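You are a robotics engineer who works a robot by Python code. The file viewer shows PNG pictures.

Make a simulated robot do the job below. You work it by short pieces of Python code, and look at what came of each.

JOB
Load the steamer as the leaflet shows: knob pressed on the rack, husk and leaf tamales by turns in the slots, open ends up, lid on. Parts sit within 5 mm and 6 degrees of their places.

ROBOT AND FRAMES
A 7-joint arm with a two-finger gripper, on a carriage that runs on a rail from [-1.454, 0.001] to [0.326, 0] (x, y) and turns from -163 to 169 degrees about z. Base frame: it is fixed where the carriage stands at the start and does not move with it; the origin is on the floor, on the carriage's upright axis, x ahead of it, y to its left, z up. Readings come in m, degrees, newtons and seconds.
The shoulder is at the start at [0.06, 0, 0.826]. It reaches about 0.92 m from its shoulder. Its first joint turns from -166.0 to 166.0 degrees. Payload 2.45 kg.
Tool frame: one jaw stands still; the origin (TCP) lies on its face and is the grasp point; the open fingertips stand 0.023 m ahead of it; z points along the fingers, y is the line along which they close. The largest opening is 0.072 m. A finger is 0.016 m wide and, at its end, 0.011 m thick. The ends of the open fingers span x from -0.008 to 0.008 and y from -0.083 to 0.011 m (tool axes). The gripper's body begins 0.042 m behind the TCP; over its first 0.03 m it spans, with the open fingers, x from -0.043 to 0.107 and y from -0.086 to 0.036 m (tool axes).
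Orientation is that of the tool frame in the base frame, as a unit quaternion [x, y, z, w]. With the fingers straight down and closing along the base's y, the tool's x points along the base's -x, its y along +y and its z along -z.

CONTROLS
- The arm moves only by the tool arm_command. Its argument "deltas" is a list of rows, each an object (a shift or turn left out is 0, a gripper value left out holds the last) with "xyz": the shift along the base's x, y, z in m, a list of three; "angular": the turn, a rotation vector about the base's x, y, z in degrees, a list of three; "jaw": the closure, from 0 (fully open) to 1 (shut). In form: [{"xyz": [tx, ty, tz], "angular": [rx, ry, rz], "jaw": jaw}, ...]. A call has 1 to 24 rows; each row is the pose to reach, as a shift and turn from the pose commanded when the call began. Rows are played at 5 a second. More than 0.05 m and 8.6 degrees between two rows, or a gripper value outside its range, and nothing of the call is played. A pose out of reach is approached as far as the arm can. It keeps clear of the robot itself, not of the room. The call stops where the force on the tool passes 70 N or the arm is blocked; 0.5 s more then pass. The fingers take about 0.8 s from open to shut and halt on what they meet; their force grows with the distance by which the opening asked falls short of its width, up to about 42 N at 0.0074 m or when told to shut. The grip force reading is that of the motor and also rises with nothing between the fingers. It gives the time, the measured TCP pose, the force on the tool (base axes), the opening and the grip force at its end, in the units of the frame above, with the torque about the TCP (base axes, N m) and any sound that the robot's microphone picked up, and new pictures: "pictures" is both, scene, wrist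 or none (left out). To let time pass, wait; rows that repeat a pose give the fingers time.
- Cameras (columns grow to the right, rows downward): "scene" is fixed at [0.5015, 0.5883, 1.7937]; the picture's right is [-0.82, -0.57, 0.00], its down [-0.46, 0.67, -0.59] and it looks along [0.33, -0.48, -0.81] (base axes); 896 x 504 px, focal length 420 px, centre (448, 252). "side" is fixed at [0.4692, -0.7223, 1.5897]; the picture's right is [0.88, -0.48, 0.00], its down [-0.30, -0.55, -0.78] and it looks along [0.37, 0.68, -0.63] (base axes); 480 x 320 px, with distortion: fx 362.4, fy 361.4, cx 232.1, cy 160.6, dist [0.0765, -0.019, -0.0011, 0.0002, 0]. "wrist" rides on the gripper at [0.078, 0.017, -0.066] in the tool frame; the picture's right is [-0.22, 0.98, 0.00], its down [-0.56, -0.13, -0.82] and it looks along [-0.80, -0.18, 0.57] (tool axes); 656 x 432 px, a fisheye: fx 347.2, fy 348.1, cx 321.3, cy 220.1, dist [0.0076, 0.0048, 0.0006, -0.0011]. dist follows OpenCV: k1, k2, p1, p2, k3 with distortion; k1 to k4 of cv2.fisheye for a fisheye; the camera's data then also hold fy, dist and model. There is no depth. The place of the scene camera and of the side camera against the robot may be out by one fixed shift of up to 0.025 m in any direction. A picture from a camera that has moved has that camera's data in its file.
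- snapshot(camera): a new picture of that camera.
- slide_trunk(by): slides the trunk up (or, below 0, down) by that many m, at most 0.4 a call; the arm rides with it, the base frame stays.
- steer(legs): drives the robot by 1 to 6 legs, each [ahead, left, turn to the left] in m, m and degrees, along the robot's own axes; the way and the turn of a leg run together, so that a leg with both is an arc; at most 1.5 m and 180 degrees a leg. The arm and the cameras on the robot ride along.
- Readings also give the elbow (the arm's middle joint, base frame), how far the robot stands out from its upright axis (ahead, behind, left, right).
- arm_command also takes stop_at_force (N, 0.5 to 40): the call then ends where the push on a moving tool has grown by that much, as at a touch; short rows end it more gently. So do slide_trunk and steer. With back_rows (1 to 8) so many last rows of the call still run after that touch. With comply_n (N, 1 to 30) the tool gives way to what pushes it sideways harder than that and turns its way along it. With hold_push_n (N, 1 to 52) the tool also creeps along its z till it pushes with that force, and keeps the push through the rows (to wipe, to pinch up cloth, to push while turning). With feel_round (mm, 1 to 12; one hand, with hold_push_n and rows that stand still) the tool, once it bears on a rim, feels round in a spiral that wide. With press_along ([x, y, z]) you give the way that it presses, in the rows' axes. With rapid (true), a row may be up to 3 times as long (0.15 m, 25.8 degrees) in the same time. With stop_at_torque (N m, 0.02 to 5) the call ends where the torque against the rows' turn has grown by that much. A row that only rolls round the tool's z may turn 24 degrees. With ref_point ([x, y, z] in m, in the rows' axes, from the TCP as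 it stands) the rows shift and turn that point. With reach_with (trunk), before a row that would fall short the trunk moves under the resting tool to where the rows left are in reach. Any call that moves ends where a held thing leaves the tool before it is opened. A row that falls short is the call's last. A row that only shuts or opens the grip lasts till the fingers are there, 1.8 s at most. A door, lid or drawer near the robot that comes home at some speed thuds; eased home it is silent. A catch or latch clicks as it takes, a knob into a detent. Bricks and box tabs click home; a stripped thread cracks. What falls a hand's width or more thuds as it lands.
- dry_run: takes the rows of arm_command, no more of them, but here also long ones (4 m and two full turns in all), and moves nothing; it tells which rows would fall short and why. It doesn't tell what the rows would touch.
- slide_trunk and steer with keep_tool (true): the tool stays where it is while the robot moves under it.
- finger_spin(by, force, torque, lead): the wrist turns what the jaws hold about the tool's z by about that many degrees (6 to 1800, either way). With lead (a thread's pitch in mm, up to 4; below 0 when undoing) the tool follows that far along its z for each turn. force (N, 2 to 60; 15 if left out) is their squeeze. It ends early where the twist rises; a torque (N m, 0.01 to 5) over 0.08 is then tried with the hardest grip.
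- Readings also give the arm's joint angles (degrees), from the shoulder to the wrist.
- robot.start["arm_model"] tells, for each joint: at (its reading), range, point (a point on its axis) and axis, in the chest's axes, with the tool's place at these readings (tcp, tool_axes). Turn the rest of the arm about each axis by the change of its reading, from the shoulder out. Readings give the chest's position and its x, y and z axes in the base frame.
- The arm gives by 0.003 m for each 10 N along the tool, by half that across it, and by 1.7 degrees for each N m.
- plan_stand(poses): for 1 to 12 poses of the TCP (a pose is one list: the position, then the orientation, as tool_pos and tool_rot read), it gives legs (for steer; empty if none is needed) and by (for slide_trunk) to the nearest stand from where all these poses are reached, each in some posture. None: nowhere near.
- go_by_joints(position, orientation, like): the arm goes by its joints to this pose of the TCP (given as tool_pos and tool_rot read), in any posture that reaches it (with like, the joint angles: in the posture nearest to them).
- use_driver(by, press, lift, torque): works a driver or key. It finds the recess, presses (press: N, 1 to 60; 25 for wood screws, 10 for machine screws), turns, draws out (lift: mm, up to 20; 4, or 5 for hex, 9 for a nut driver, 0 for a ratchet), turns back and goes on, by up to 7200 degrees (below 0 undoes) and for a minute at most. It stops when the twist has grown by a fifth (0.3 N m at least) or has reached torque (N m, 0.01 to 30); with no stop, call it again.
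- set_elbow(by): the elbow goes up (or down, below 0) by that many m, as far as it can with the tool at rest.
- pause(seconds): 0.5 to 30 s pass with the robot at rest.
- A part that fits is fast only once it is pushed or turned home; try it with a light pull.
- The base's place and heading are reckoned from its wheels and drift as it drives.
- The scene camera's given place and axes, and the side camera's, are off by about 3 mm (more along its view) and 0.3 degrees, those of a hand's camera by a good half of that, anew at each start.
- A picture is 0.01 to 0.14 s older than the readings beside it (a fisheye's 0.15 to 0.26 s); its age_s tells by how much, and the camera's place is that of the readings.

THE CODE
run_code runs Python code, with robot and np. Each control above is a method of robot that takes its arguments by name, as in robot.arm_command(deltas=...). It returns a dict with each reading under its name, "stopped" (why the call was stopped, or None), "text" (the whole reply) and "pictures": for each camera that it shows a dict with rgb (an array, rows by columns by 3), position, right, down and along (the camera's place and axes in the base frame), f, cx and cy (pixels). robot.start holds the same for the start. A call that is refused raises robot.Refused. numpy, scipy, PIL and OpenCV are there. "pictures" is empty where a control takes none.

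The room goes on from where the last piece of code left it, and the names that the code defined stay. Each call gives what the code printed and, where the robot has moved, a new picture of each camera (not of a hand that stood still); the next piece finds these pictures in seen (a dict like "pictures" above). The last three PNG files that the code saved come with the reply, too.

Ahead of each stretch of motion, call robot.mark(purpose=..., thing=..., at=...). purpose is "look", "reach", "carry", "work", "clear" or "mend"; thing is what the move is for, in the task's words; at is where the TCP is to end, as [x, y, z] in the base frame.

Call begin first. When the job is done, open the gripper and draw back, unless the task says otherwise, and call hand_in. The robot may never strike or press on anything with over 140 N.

Request:
begin()

```text
The code runs in /workdir/runs/start0.
clock: 0.0
tool_pos: [0.4704, -0.0547, 1.2062]
tool_rot: [0.001, 1.0, 0.0, 0.001]
wrist_force: [0.1, -0.1, 0.3]
torque: [-0.02, -0.01, 0.04]
finger_gap: 0.0714
finger_force: 0.1
joint angles: [4.9, 15.0, -4.4, 48.7, -67.2, 157.7, -77.0]
elbow: [0.2012, -0.0154, 1.2092]
trunk travel left (down, up): [-0.309, 0.281]
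robot x, y, heading: [0.0018, -0.0006, -0.0]
stands out: [0.536, 1.664, 0.226, 0.218]
chest position: [0.0, 0.0007, 0.8269]
chest axes: [[1.0, 0.0, 0.0], [0.0, 1.0, 0.0], [0.0, 0.0, 1.0]]
at 0 s; pictures: scene, wrist, side
```

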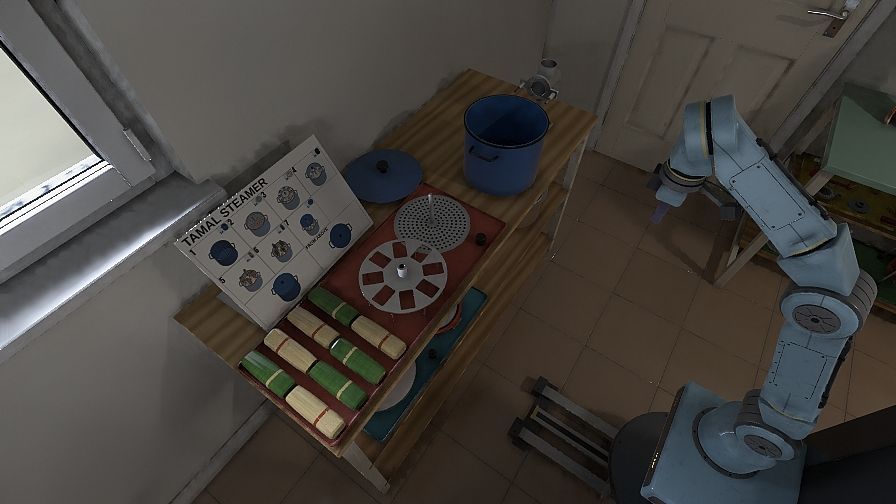

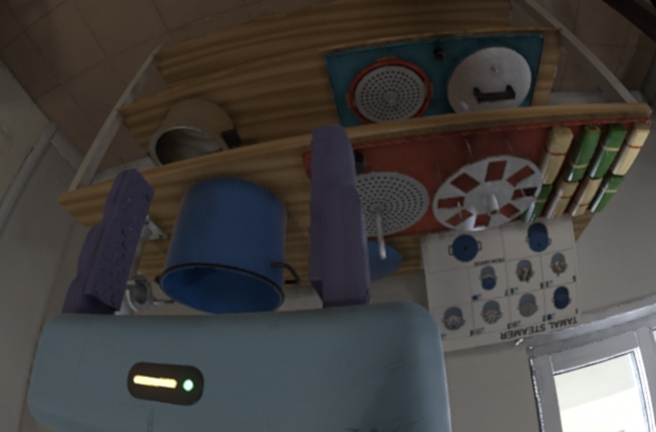

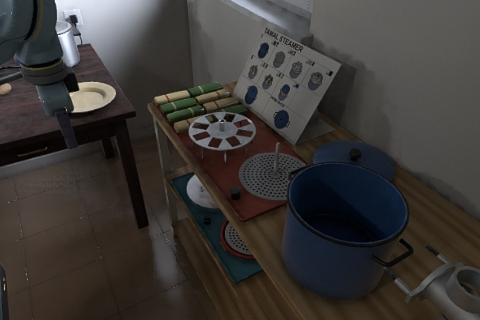

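```python
from PIL import Image
import cv2
print(robot.start.keys())
print(robot.start['text'])
print(robot.start['arm_model'])
P=robot.start['pictures']
for k,v in P.items():
    print(k,{a:(b if a!='rgb' else b.shape) for a,b in v.items()})
def crop(pic,box,s,name,gain=1.0):
    im=pic['rgb'] if isinstance(pic,dict) else pic
    x0,y0,x1,y1=box
    c=cv2.resize(im[y0:y1,x0:x1],None,fx=s,fy=s,interpolation=cv2.INTER_CUBIC)
    c=np.clip(c.astype(float)*gain,0,255).astype(np.uint8)
    Image.fromarray(c).save(name)
crop(P['scene'],(165,125,385,340),5,'a.png',1.6)
crop(P['side'],(225,20,350,150),8,'b.png',1.6)
crop(P['wrist']['rgb'][::-1,::-1].copy(),(656-600,432-360,656-410,432-210),6,'c.png',1.6)
```

```text
dict_keys(['stopped', 'text', 'clock', 'tool_pos', 'tool_rot', 'wrist_force', 'torque', 'finger_gap', 'finger_force', 'joint angles', 'elbow', 'trunk travel left (down, up)', 'robot x, y, heading', 'stands out', 'chest position', 'chest axes', 'pictures', 'arm_model'])
clock: 0.0
tool_pos: [0.4704, -0.0547, 1.2062]
tool_rot: [0.001, 1.0, 0.0, 0.001]
wrist_force: [0.1, -0.1, 0.3]
torque: [-0.02, -0.01, 0.04]
finger_gap: 0.0714
finger_force: 0.1
joint angles: [4.9, 15.0, -4.4, 48.7, -67.2, 157.7, -77.0]
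elbow: [0.2012, -0.0154, 1.2092]
trunk travel left (down, up): [-0.309, 0.281]
robot x, y, heading: [0.0018, -0.0006, -0.0]
stands out: [0.536, 1.664, 0.226, 0.218]
chest position: [0.0, 0.0007, 0.8269]
chest axes: [[1.0, 0.0, 0.0], [0.0, 1.0, 0.0], [0.0, 0.0, 1.0]]
{'at': [4.88, 14.96, -4.38, 48.73, -67.16, 157.65, -76.96], 'range': [[-164.0, 164.0], [-84.0, 118.0], [-147.0, 147.0], [2.0, 147.0], [-164.0, 164.0], [-164.0, 164.0], [-172.0, 172.0]], 'point': [[0.06, 0.0, -0.1684], [0.06, 0.0, 0.0], [0.0913, -0.0027, 0.1176], [0.2009, -0.0149, 0.3823], [0.2761, -0.0254, 0.4626], [0.4714, -0.0548, 0.5604], [0.4715, -0.0547, 0.4904]], 'axis': [[0.0, 0.0, -1.0], [0.085, 0.9964, 0.0], [0.2572, -0.0219, 0.9661], [0.1583, 0.9872, -0.0197], [0.8861, -0.1332, 0.4439], [0.844, 0.1952, -0.4995], [0.0007, 0.0004, -1.0]], 'slides': [False, False, False, False, False, False, False], 'tcp': [0.4715, -0.0547, 0.3788], 'tool_axes': [[-1.0, 0.0004, -0.0007], [0.0004, 1.0, 0.0004], [0.0007, 0.0004, -1.0]]}
scene {'position': array([0.5015, 0.5883, 1.7937]), 'right': array([-0.8219, -0.5696,  0.    ]), 'down': array([-0.461 ,  0.6653, -0.5872]), 'along': array([ 0.3344, -0.4826, -0.8095]), 'f': 419.6, 'cx': 448.0, 'cy': 252.0, 'age_s': 0.022, 'rgb': (504, 896, 3)}
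wrist {'position': array([ 0.395 , -0.0384,  1.2702]), 'right': array([ 2.177e-01,  9.760e-01, -2.000e-04]), 'down': array([ 0.5586, -0.1245,  0.82  ]), 'along': array([ 0.8004, -0.1787, -0.5723]), 'f': 347.2, 'cx': 321.3, 'cy': 220.1, 'fy': 348.1, 'dist': array([ 0.0076,  0.0048,  0.0006, -0.0011]), 'model': 'fisheye', 'age_s': 0.22, 'rgb': (432, 656, 3)}
side {'position': array([ 0.4692, -0.7223,  1.5897]), 'right': array([ 0.8758, -0.4828,  0.    ]), 'down': array([-0.3042, -0.5518, -0.7766]), 'along': array([ 0.3749,  0.6801, -0.63  ]), 'f': 362.4, 'cx': 232.1, 'cy': 160.6, 'fy': 361.4, 'dist': array([ 0.0765, -0.019 , -0.0011,  0.0002,  0.    ]), 'model': 'radial', 'age_s': 0.034, 'rgb': (320, 480, 3)}
at 0 s; pictures: a.png, b.png, c.png
```

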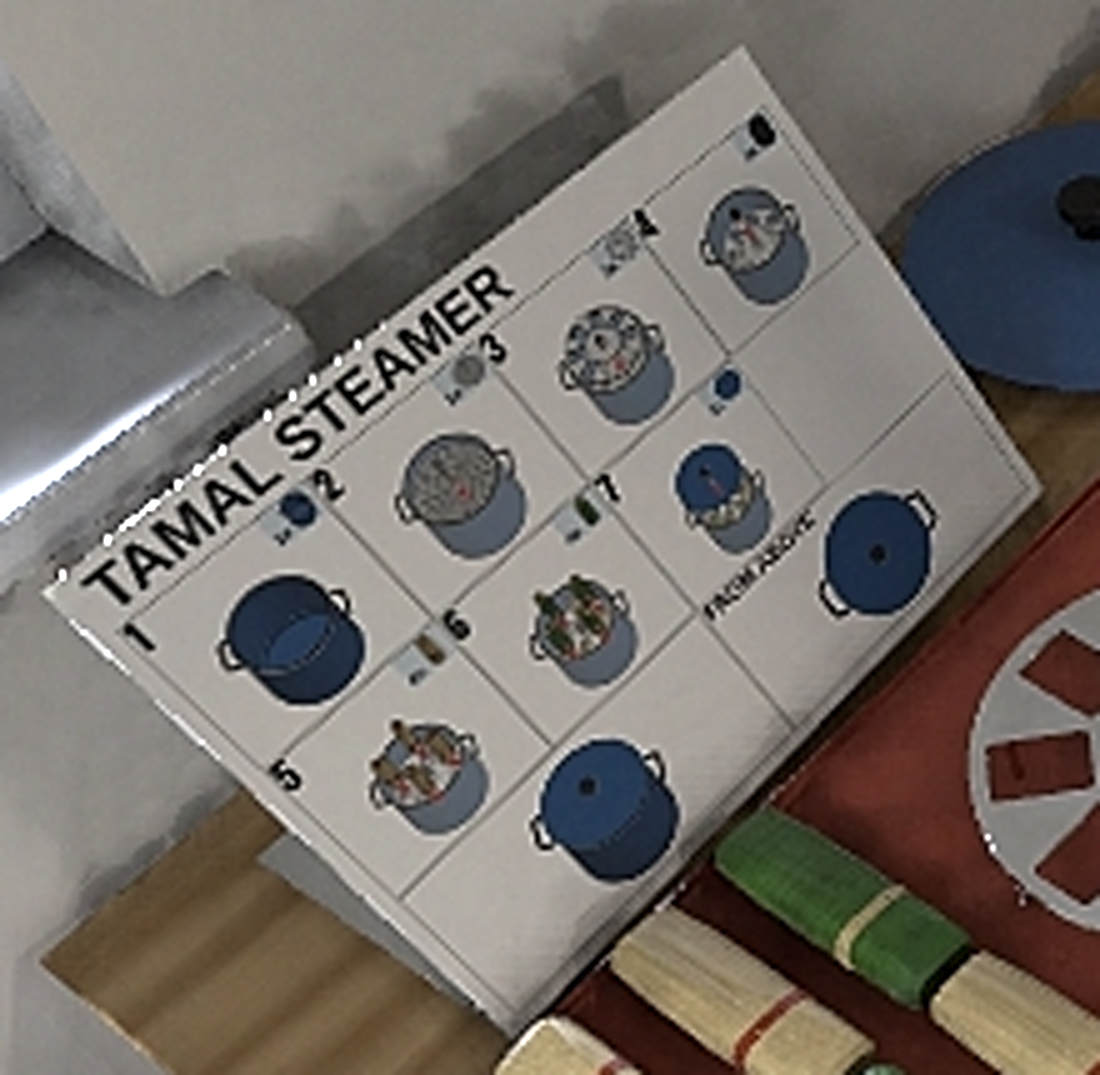

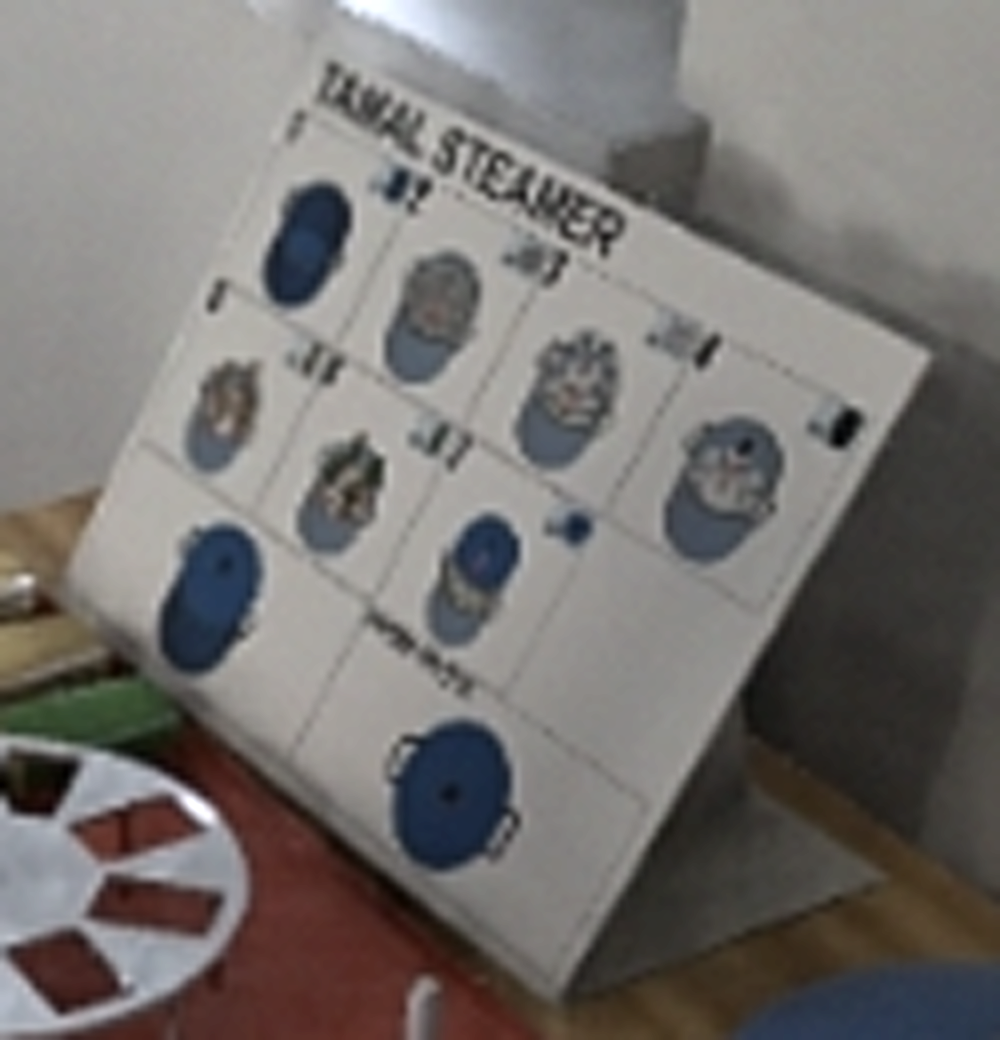

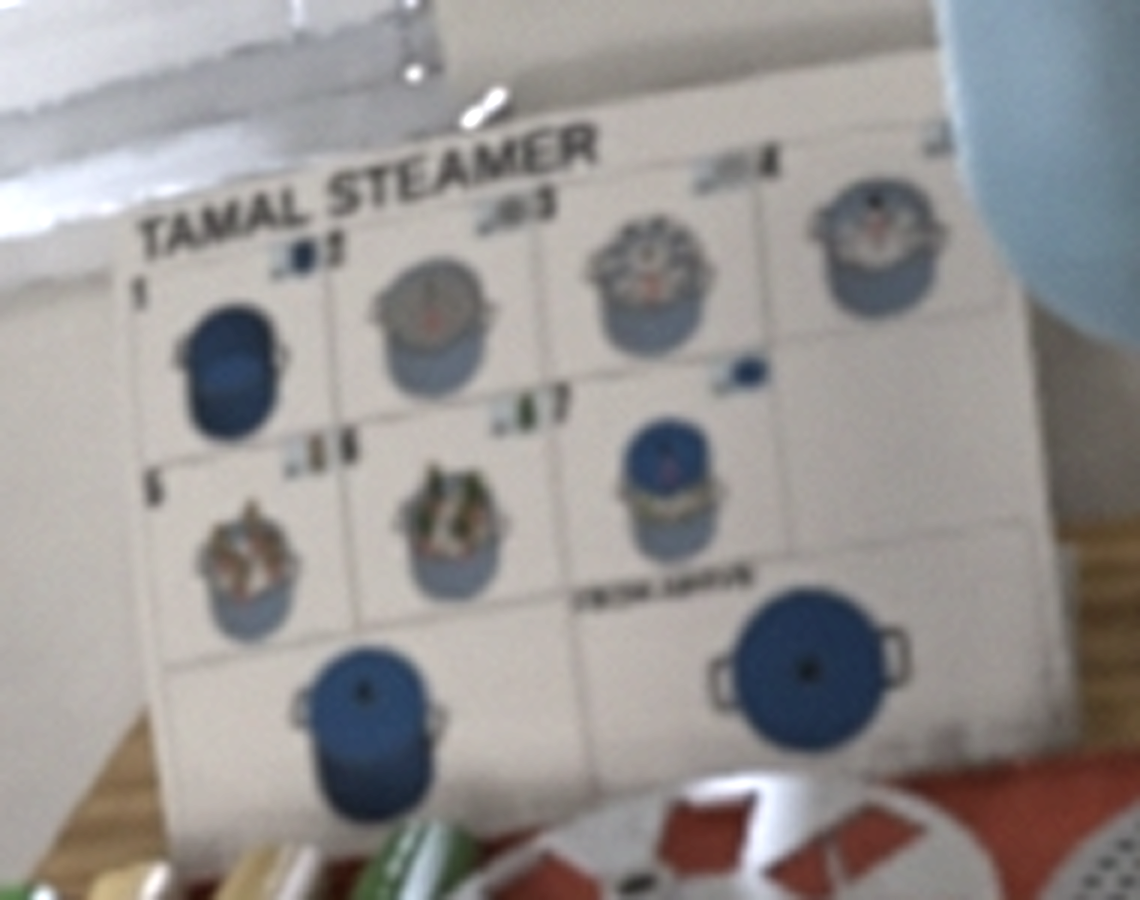

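```python
def avg(cam,n=8):
    ims=[];
    for i in range(n):
        r=robot.snapshot(camera=cam); p=r['pictures'][cam]; ims.append(p['rgb'].astype(float))
    q=dict(p); q['rgb']=np.clip(np.mean(ims,0)+0.5,0,255).astype(np.uint8); q['f32']=np.mean(ims,0)
    return q
S0=avg('scene');D0=avg('side');W0=avg('wrist')
print(robot.snapshot(camera='side')['text'])
crop(S0,(225,270,425,450),6,'a.png',1.5)
crop(S0,(335,140,515,330),6,'b.png',1.8)
crop(D0,(140,70,320,230),6,'c.png',1.8)
```

```text
taken
at 0 s; pictures: a.png, b.png, c.png
```

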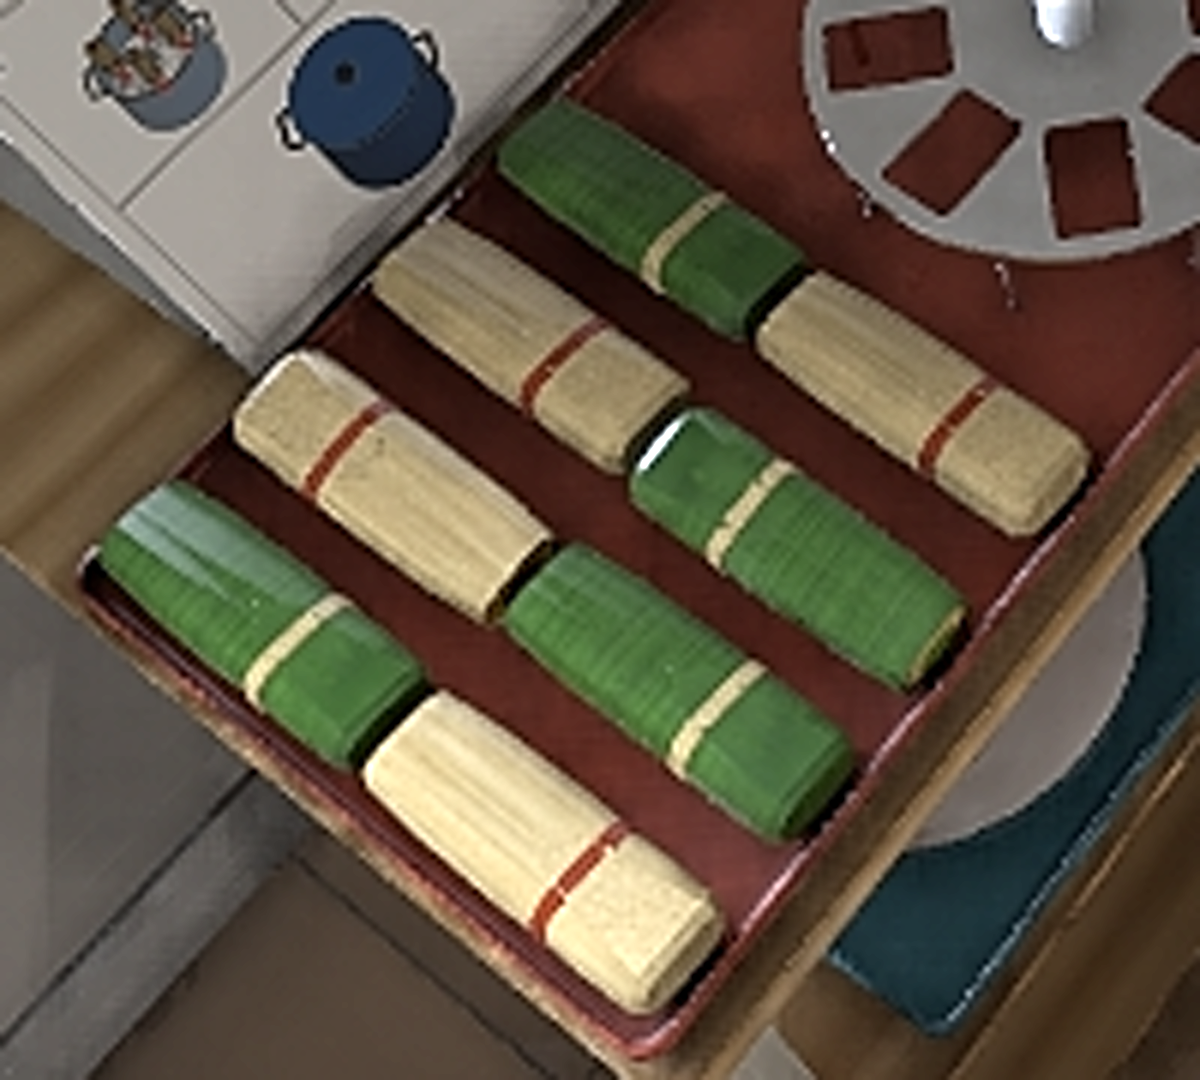

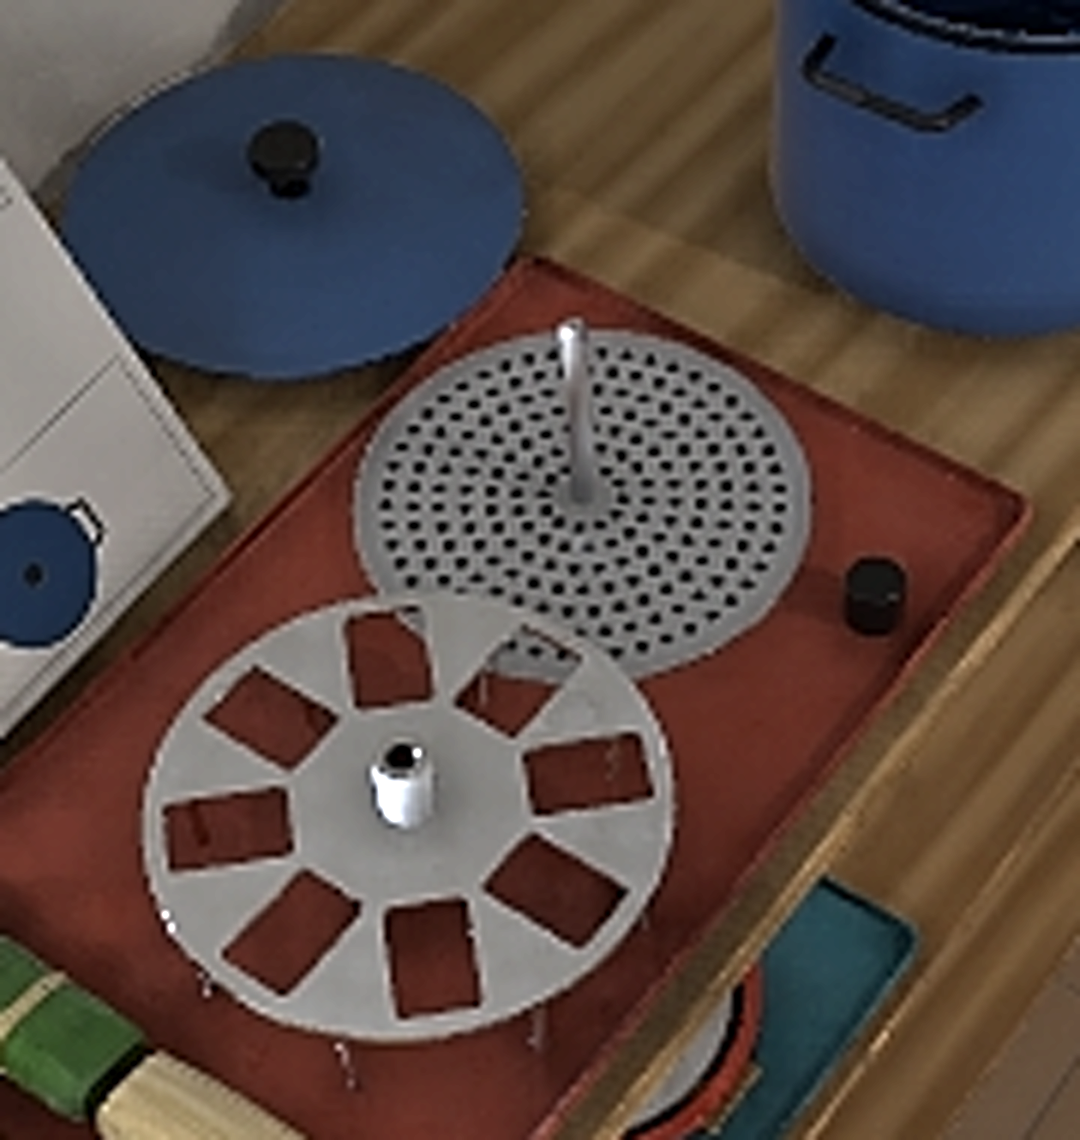

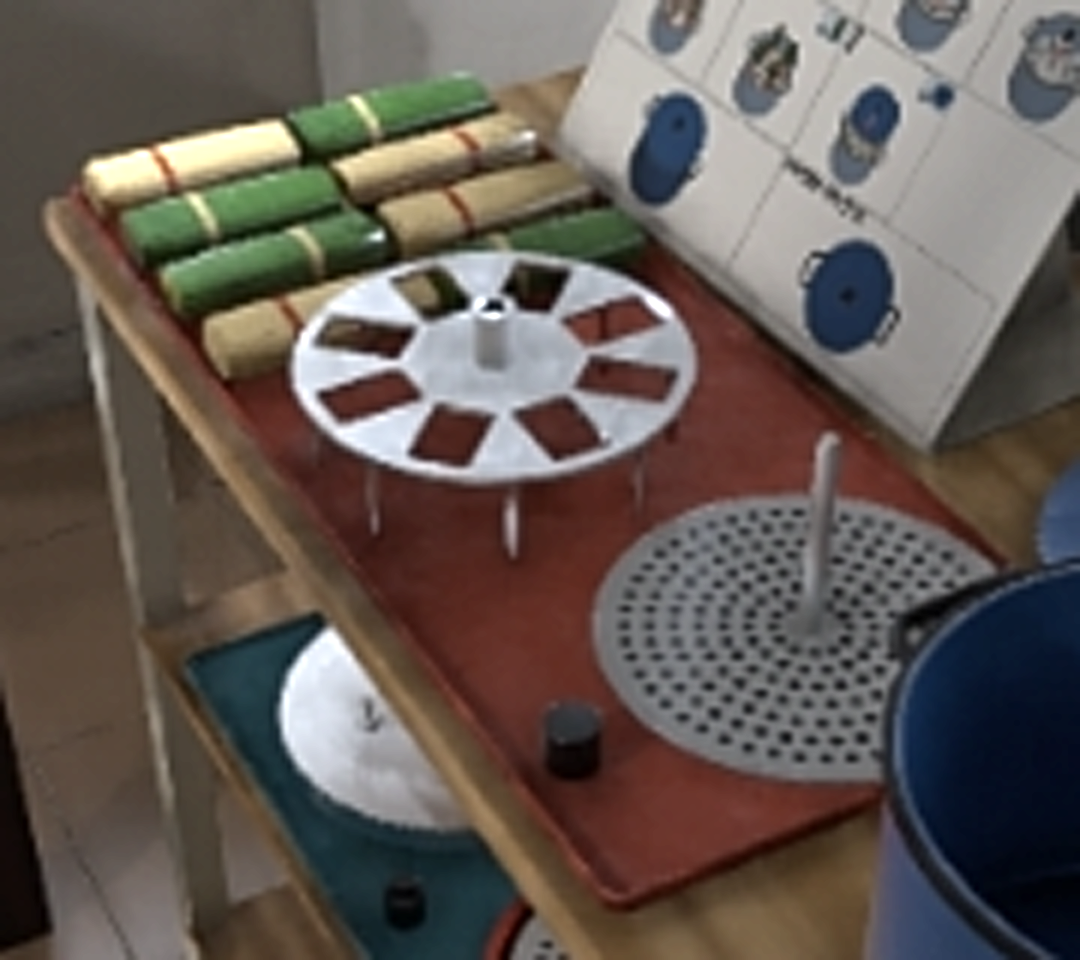

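```python
from scipy.spatial.transform import Rotation as R
from scipy.optimize import least_squares
def Kd(p):
    fy=p.get('fy',p['f'])
    return np.array([[p['f'],0,p['cx']],[0,fy,p['cy']],[0,0,1.]])
def camR(p):
    M=np.array([p['right'],p['down'],p['along']],float).T
    u,s,vt=np.linalg.svd(M); return u@vt
def ray(p,uv):
    uv=np.array(uv,float).reshape(-1,1,2)
    K=Kd(p); m=p.get('model')
    if m=='fisheye': n=cv2.fisheye.undistortPoints(uv,K,np.array(p['dist'],float))
    elif m: n=cv2.undistortPoints(uv,K,np.array(p['dist'],float))
    else: n=cv2.undistortPoints(uv,K,None)
    n=n.reshape(-1,2); d=np.c_[n,np.ones(len(n))]@camR(p).T
    return d/np.linalg.norm(d,axis=1)[:,None]
def proj(p,X):
    X=np.array(X,float).reshape(-1,3)
    c=(X-np.array(p['position']))@camR(p)
    K=Kd(p); m=p.get('model')
    if m=='fisheye':
        r=np.hypot(c[:,0],c[:,1]); th=np.arctan2(r,c[:,2]); k=p['dist']
        td=th*(1+k[0]*th**2+k[1]*th**4+k[2]*th**6+k[3]*th**8)
        n=c[:,:2]*(td/np.maximum(r,1e-12))[:,None]
    else:
        n=c[:,:2]/c[:,2:]
        if m:
            k1,k2,p1,p2,k3=p['dist']; x,y=n.T; r2=x*x+y*y; f=1+k1*r2+k2*r2**2+k3*r2**3
            n=np.c_[x*f+2*p1*x*y+p2*(r2+2*x*x),y*f+p1*(r2+2*y*y)+2*p2*x*y]
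    return n*[K[0,0],K[1,1]]+[K[0,2],K[1,2]]
def onz(p,uv,z):
    d=ray(p,uv); o=np.array(p['position']); return o+d*((z-o[2])/d[:,2])[:,None]
def tri(obs):
    A=np.zeros((3,3));b=np.zeros(3);L=[]
    for p,uv in obs:
        d=ray(p,uv)[0];o=np.array(p['position']);M=np.eye(3)-np.outer(d,d);A+=M;b+=M@o;L.append((M,o))
    X=np.linalg.solve(A,b); return X,[round(float(np.linalg.norm(M@(X-o))),4) for M,o in L]
def unc(box,s,xy): # crop pixel -> picture pixel (pixel index coords)
    return (np.array(xy,float)+0.5)/s-0.5+np.array(box[:2])
np.set_printoptions(precision=4,suppress=True,linewidth=160)
src=np.float32([unc((165,125),5,q) for q in [(42,595),(742,44),(1042,492),(515,1045)]])
dst=np.float32([(0,0),(1600,0),(1600,1130),(0,1130)])
H=cv2.getPerspectiveTransform(src,dst)
w=cv2.warpPerspective(S0['f32'].astype(np.float32),H,(1600,1130),flags=cv2.INTER_LANCZOS4)
Image.fromarray(np.clip(w*1.9,0,255).astype(np.uint8)).save('a.png')
crop(S0,(440,50,610,220),6,'b.png',2.2)
crop(D0,(270,130,480,320),5,'c.png',2.5)
```

```text
at 0 s; pictures: a.png, b.png, c.png
```

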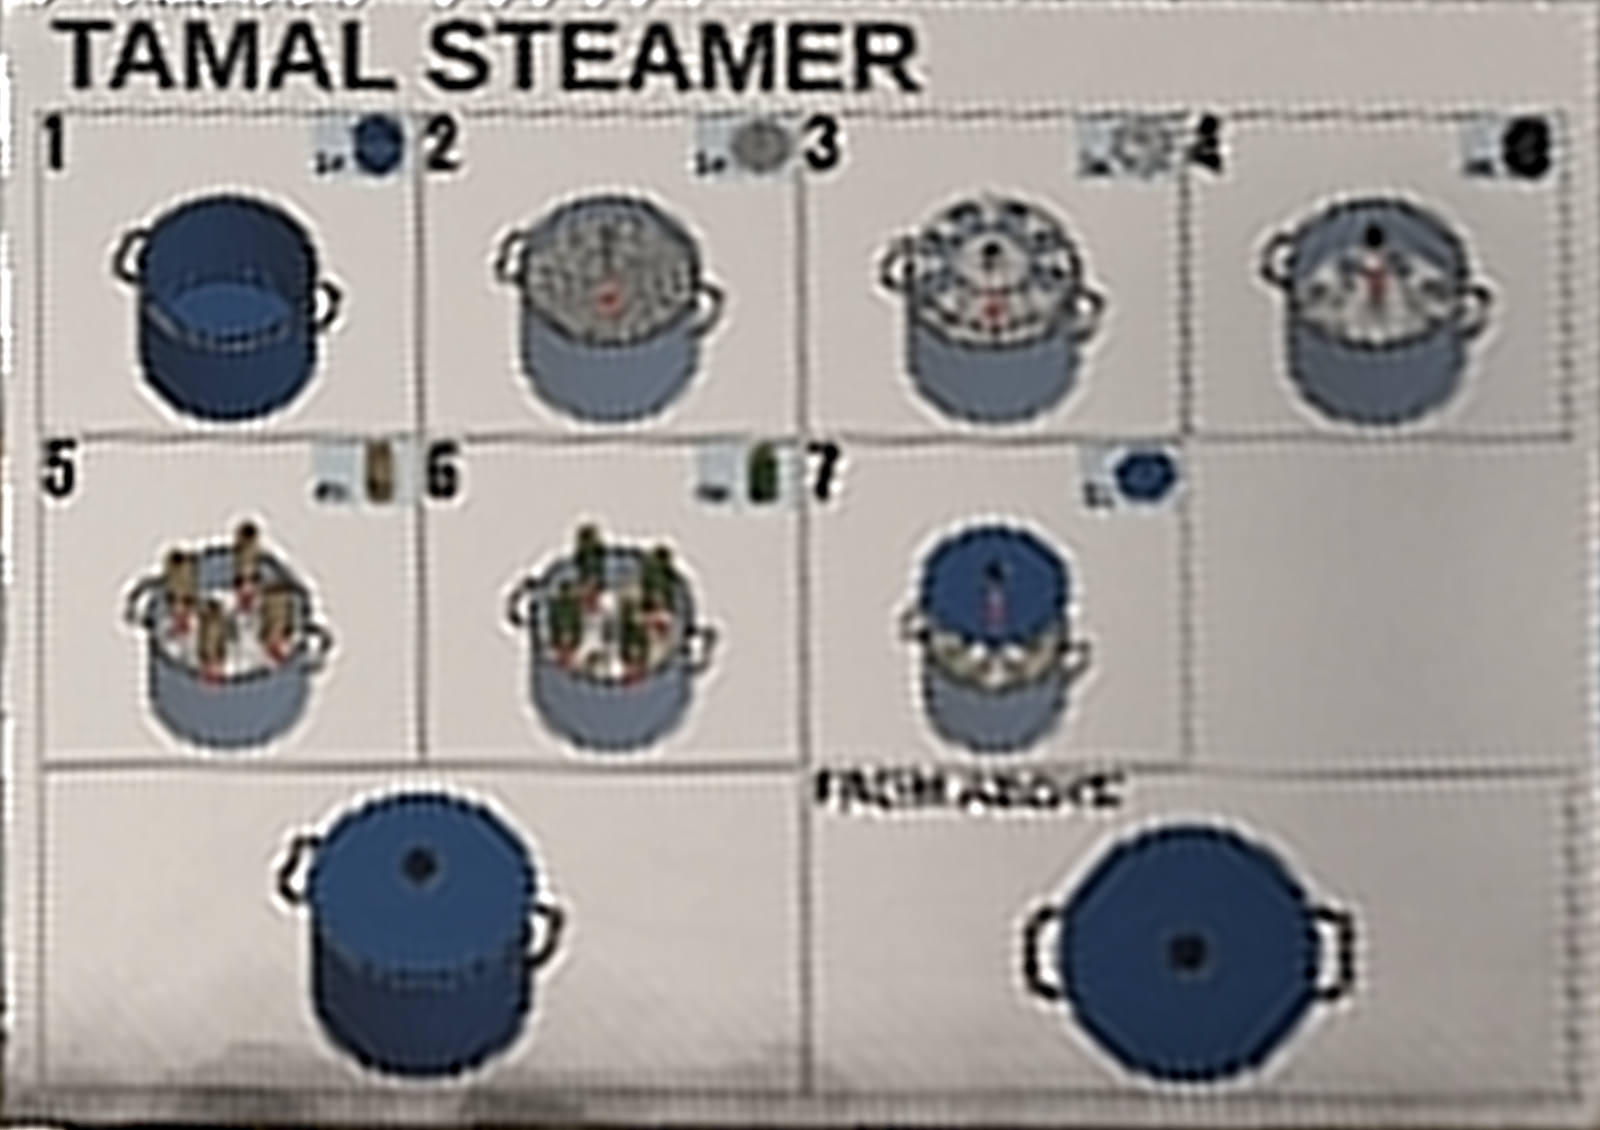

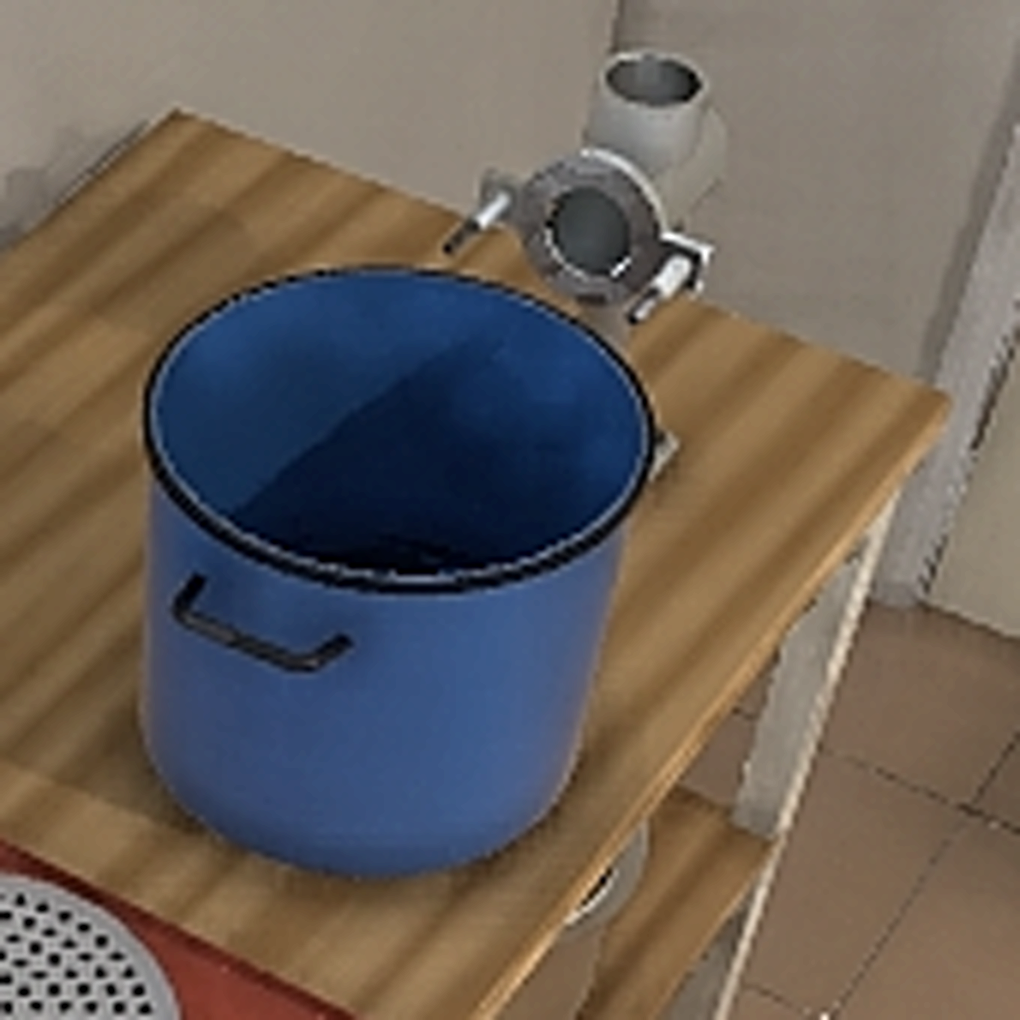

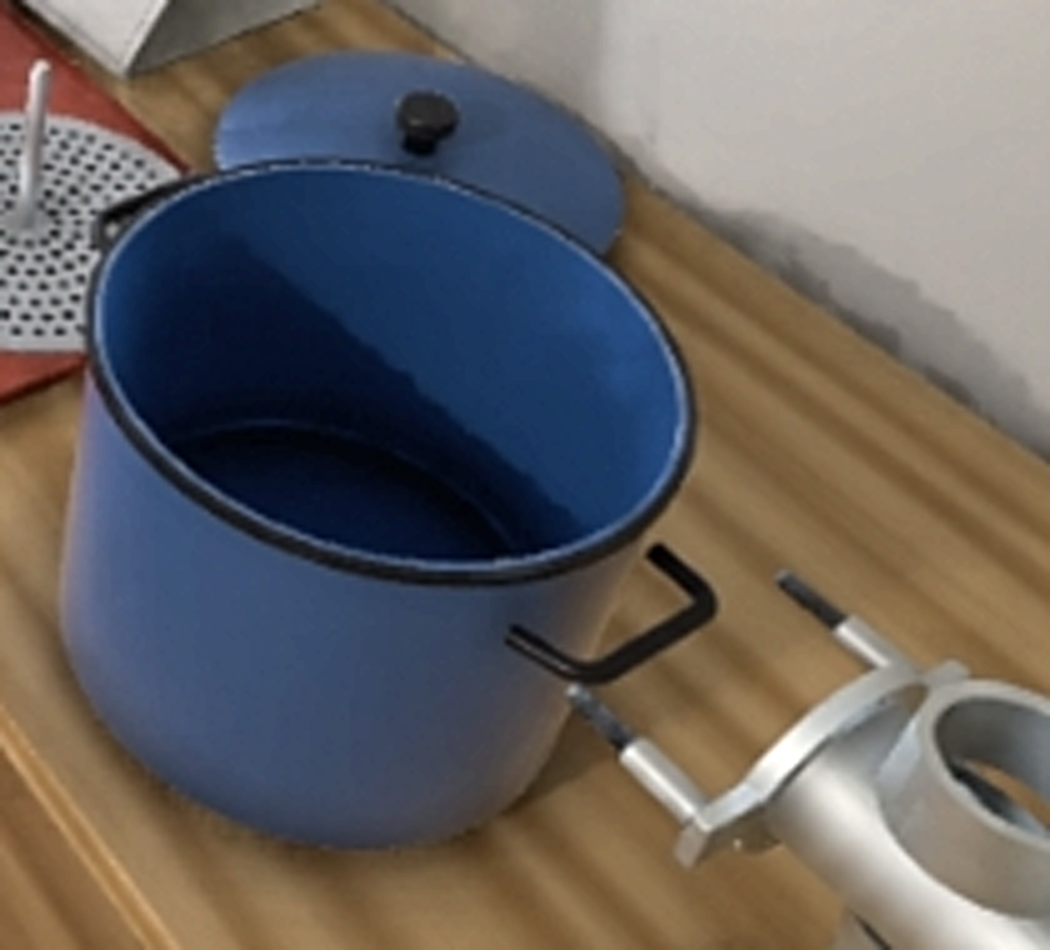

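```python
sb=lambda q:unc((335,140),6,q); dc=lambda q:unc((140,70),6,q)
F={'post_top':(sb((571,328)),dc((828,438))),'post_base':(sb((583,497)),dc((812,628))),'hub_top':(sb((402,757)),dc((489,303))),
'hub_base':(sb((407,812)),dc((491,358))),'knob_top':(sb((876,580)),dc((573,722))),'lidknob':(sb((284,148)),unc((270,130),5,(428,110))),
'leafc':(sb((231,497)),dc((932,447))),'trayc':(sb((1030,503)),dc((612,905))),
'leafTL':(unc((165,125),5,(42,595)),unc((225,20),8,(325,30))),'leafTR':(unc((165,125),5,(742,44)),unc((225,20),8,(933,355)))}
for k,(a,b) in F.items(): print(k,tri([(S0,a),(D0,b)]))
crop(W0,(330,110,660,290),4,'a.png',1.8)
crop(W0,(120,150,340,330),5,'b.png',1.8)
```

```text
post_top (array([ 0.9967, -0.0381,  0.9638]), [0.0011, 0.0011])
post_base (array([ 0.9965, -0.0405,  0.8428]), [0.0012, 0.0012])
hub_top (array([0.924 , 0.1792, 0.9421]), [0.0009, 0.0009])
hub_base (array([0.9248, 0.1813, 0.9039]), [0.0017, 0.0017])
knob_top (array([ 0.8419, -0.0626,  0.8653]), [0.0009, 0.0009])
lidknob (array([ 1.2427, -0.1142,  0.8889]), [0.0023, 0.0023])
leafc (array([1.1424, 0.0567, 0.8427]), [0.004, 0.004])
trayc (array([ 0.8103, -0.158 ,  0.8473]), [0.0008, 0.0008])
leafTL (array([1.2746, 0.4805, 1.1028]), [0.006, 0.006])
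leafTR (array([1.2901, 0.0616, 1.1001]), [0.0018, 0.0018])
at 0 s; pictures: a.png, b.png
```

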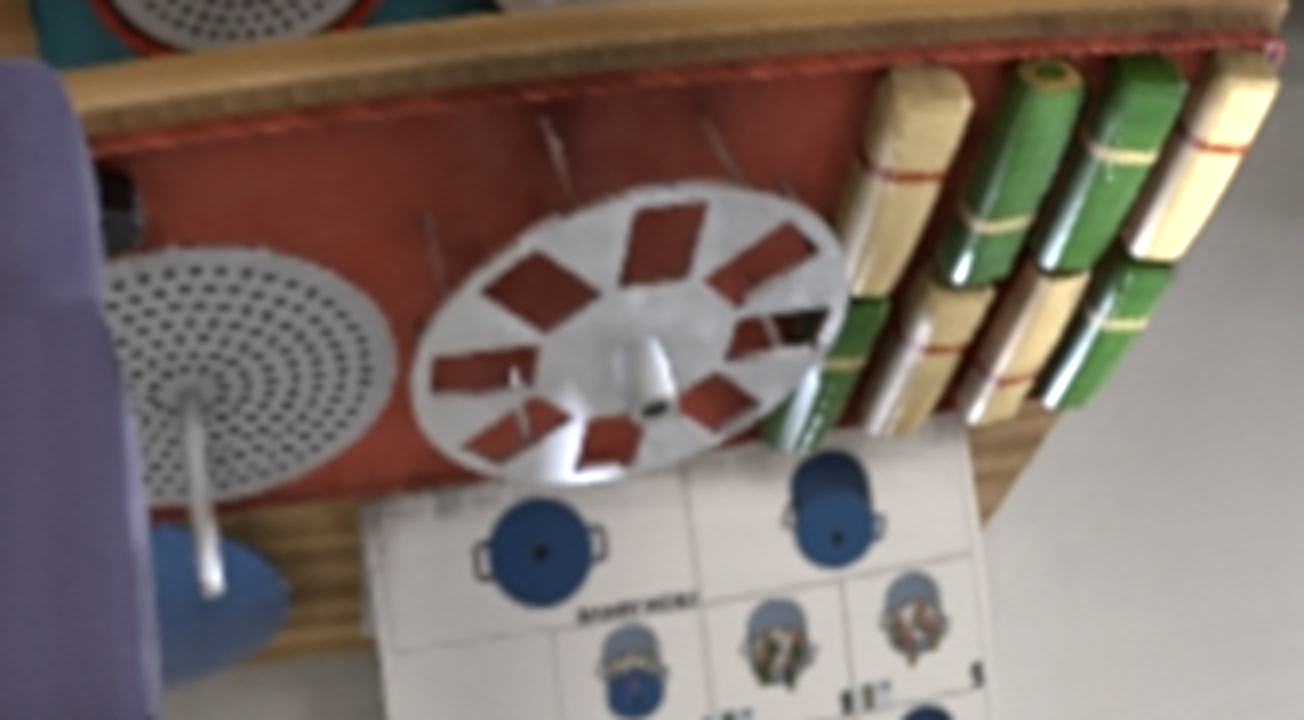

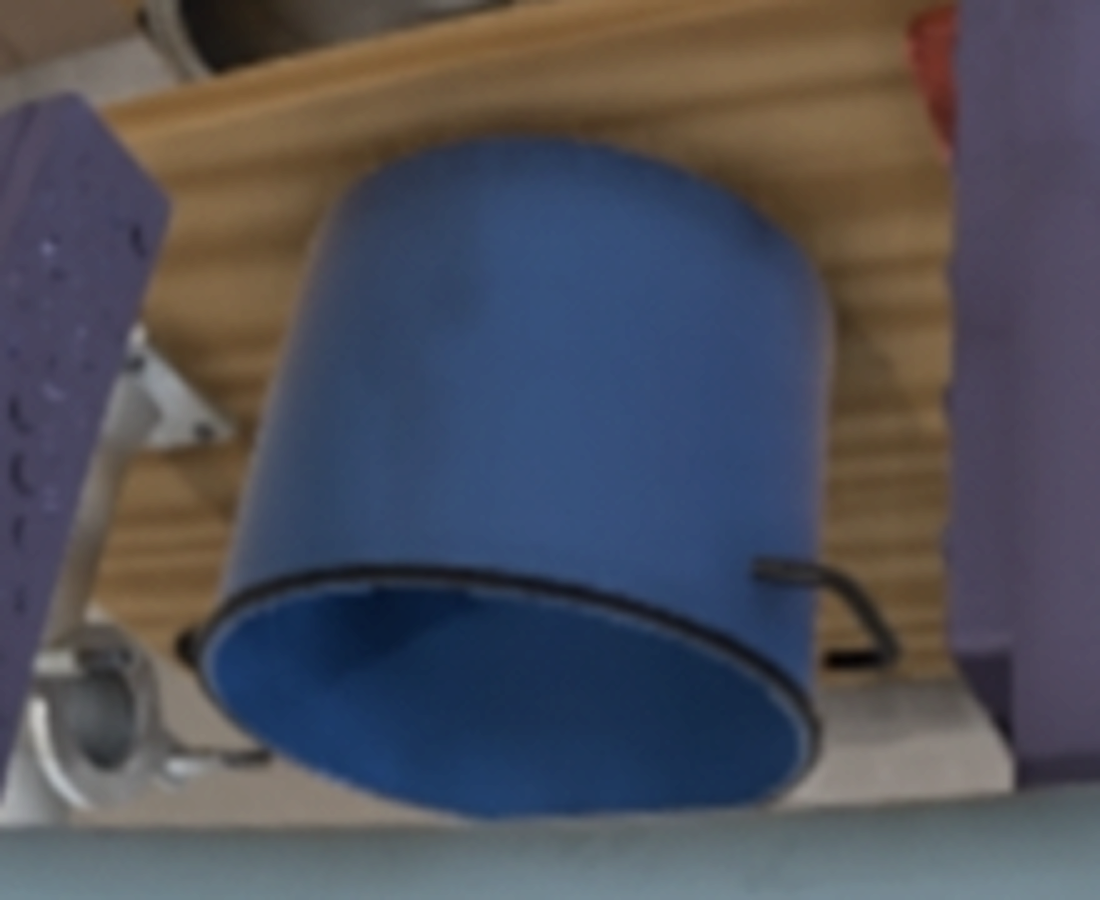

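```python
def fitcircle(obs,c0,r0,fixz=None):
    def res(x):
        out=[]
        z=x[2] if fixz is None else fixz
        t=np.linspace(0,2*np.pi,1440,endpoint=False)
        C=np.c_[x[0]+x[3]*np.cos(t),x[1]+x[3]*np.sin(t),np.full(len(t),z)]
        for p,uv in obs:
            q=proj(p,C); uv=np.array(uv)
            for u in uv:
                d=np.linalg.norm(q-u,axis=1); i=d.argmin(); tg=q[(i+1)%len(t)]-q[i-1]; tg/=np.linalg.norm(tg)
                out.append(tg[0]*(u-q[i])[1]-tg[1]*(u-q[i])[0])
        return np.array(out)
    s=least_squares(res,list(c0)+[r0],diff_step=1e-4,x_scale=0.01)
    return s.x,np.sqrt(np.mean(s.fun**2))
U=lambda box,s,L:[unc(box,s,q) for q in L]
rimS=U((440,50),6,[(146,410),(190,325),(290,277),(400,268),(520,297),(610,355),(654,440),(610,530),(520,577),(420,587),(300,567),(200,515)])
rimD=U((270,130),5,[(88,330),(120,235),(220,172),(330,162),(450,180),(570,238),(660,330),(692,420),(655,510),(560,568),(440,578),(300,548),(180,480),(110,400)])
print('rim',fitcircle([(S0,rimS),(D0,rimD)],(0.95,-0.3,1.05),0.12))
plS=U((335,140),6,[(355,500),(400,400),(500,345),(620,331),(740,378),(808,480),(790,580),(700,660),(372,580)])
plD=U((140,70),6,[(595,625),(630,555),(720,503),(800,494),(900,512),(980,555),(620,690),(720,755),(840,781)])
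print('plate',fitcircle([(S0,plS),(D0,plD)],(0.99,-0.04,0.84),0.11))
rkS=U((335,140),6,[(143,830),(190,700),(290,620),(420,590),(560,625),(650,720),(676,820),(630,940),(520,1020),(390,1040),(260,1005),(170,920)])
rkD=U((140,70),6,[(292,370),(330,303),(410,262),(500,251),(600,266),(670,308),(696,360),(660,430),(580,470),(490,482),(390,467),(320,425)])
print('rack',fitcircle([(S0,rkS),(D0,rkD)],(0.92,0.18,0.9),0.11))
ldS=U((335,140),6,[(62,215),(110,130),(200,72),(320,53),(440,85),(515,165),(520,230),(460,320),(360,368),(260,379),(150,350)])
ldD=U((270,130),5,[(213,140),(250,80),(350,50),(460,63),(560,110),(620,180),(617,235)])
print('lid',fitcircle([(S0,ldS),(D0,ldD)],(1.24,-0.11,0.85),0.12))
rimW=U((120,150),5,[(198,660),(240,605),(380,572),(540,580),(680,625),(780,685),(815,745),(780,795),(260,740),(380,797)])
print('rimW',fitcircle([(W0,rimW)],(0.95,-0.3,1.05),0.12,fixz=1.03))
wa=lambda q:unc((330,110),4,q)
WF={'post_top':wa((212,590)),'post_base':wa((190,392)),'hub_top':wa((655,408)),'leafc':wa((358,503))}
for k in WF:
    X,_=tri([(S0,F[k][0]),(D0,F[k][1])]); d=ray(W0,WF[k])[0]; v=X-W0['position']; print(k, (d*(v@d)-v))
def top(p,xr,yr,z,res,name=None,gain=1.6,grid=0.05):
    # picture: up = +x, left = +y
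    xs=np.arange(xr[1],xr[0],-res); ys=np.arange(yr[1],yr[0],-res)
    X,Y=np.meshgrid(xs,ys,indexing='ij')
    q=proj(p,np.c_[X.ravel(),Y.ravel(),np.full(X.size,z)]).astype(np.float32)
    src=p.get('f32',p['rgb']).astype(np.float32)
    im=cv2.remap(src,q[:,0].reshape(X.shape),q[:,1].reshape(X.shape),cv2.INTER_CUBIC)
    im=np.ascontiguousarray(np.clip(im*gain,0,255).astype(np.uint8))
    if grid:
        for x in np.arange(np.ceil(xr[0]/grid)*grid,xr[1],grid):
            r=int(round((xr[1]-x)/res)); cv2.line(im,(0,r),(12,r),(255,255,0),1); cv2.putText(im,'%.2f'%x,(14,r+4),0,0.45,(255,255,0),1)
            for y in np.arange(np.ceil(yr[0]/grid)*grid,yr[1],grid):
                cv2.drawMarker(im,(int(round((yr[1]-y)/res)),r),(0,255,255),0,7,1)
        for y in np.arange(np.ceil(yr[0]/grid)*grid,yr[1],grid):
            c=int(round((yr[1]-y)/res)); cv2.line(im,(c,0),(c,12),(255,255,0),1); cv2.putText(im,'%.2f'%y,(c-18,26),0,0.45,(255,255,0),1)
    if name: Image.fromarray(im).save(name)
    return im
top(S0,(0.78,1.18),(0.25,0.65),0.862,0.0004,'a.png')
top(S0,(0.78,1.08),(0.03,0.33),0.905,0.0003,'b.png')
crop(S0,(620,130,760,250),7,'c.png',2)
```

```text
rim (array([ 0.9493, -0.3519,  1.0337,  0.123 ]), np.float64(0.3861973681849814))
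plate (array([ 0.996 , -0.0393,  0.8439,  0.1119]), np.float64(0.527045710504442))
rack (array([0.9245, 0.1777, 0.9059, 0.112 ]), np.float64(0.5937575180276554))
lid (array([ 1.2429, -0.1141,  0.8449,  0.1249]), np.float64(0.4878719016913633))
rimW (array([ 0.922 , -0.3469,  1.05  ,  0.1168]), np.float64(0.6983618522939926))
post_top [-0.0074 -0.0117 -0.0133]
post_base [-0.0081 -0.0094 -0.0107]
hub_top [-0.0054 -0.0141 -0.0165]
leafc [-0.009  -0.0135 -0.0174]
at 0 s; pictures: a.png, b.png, c.png
```

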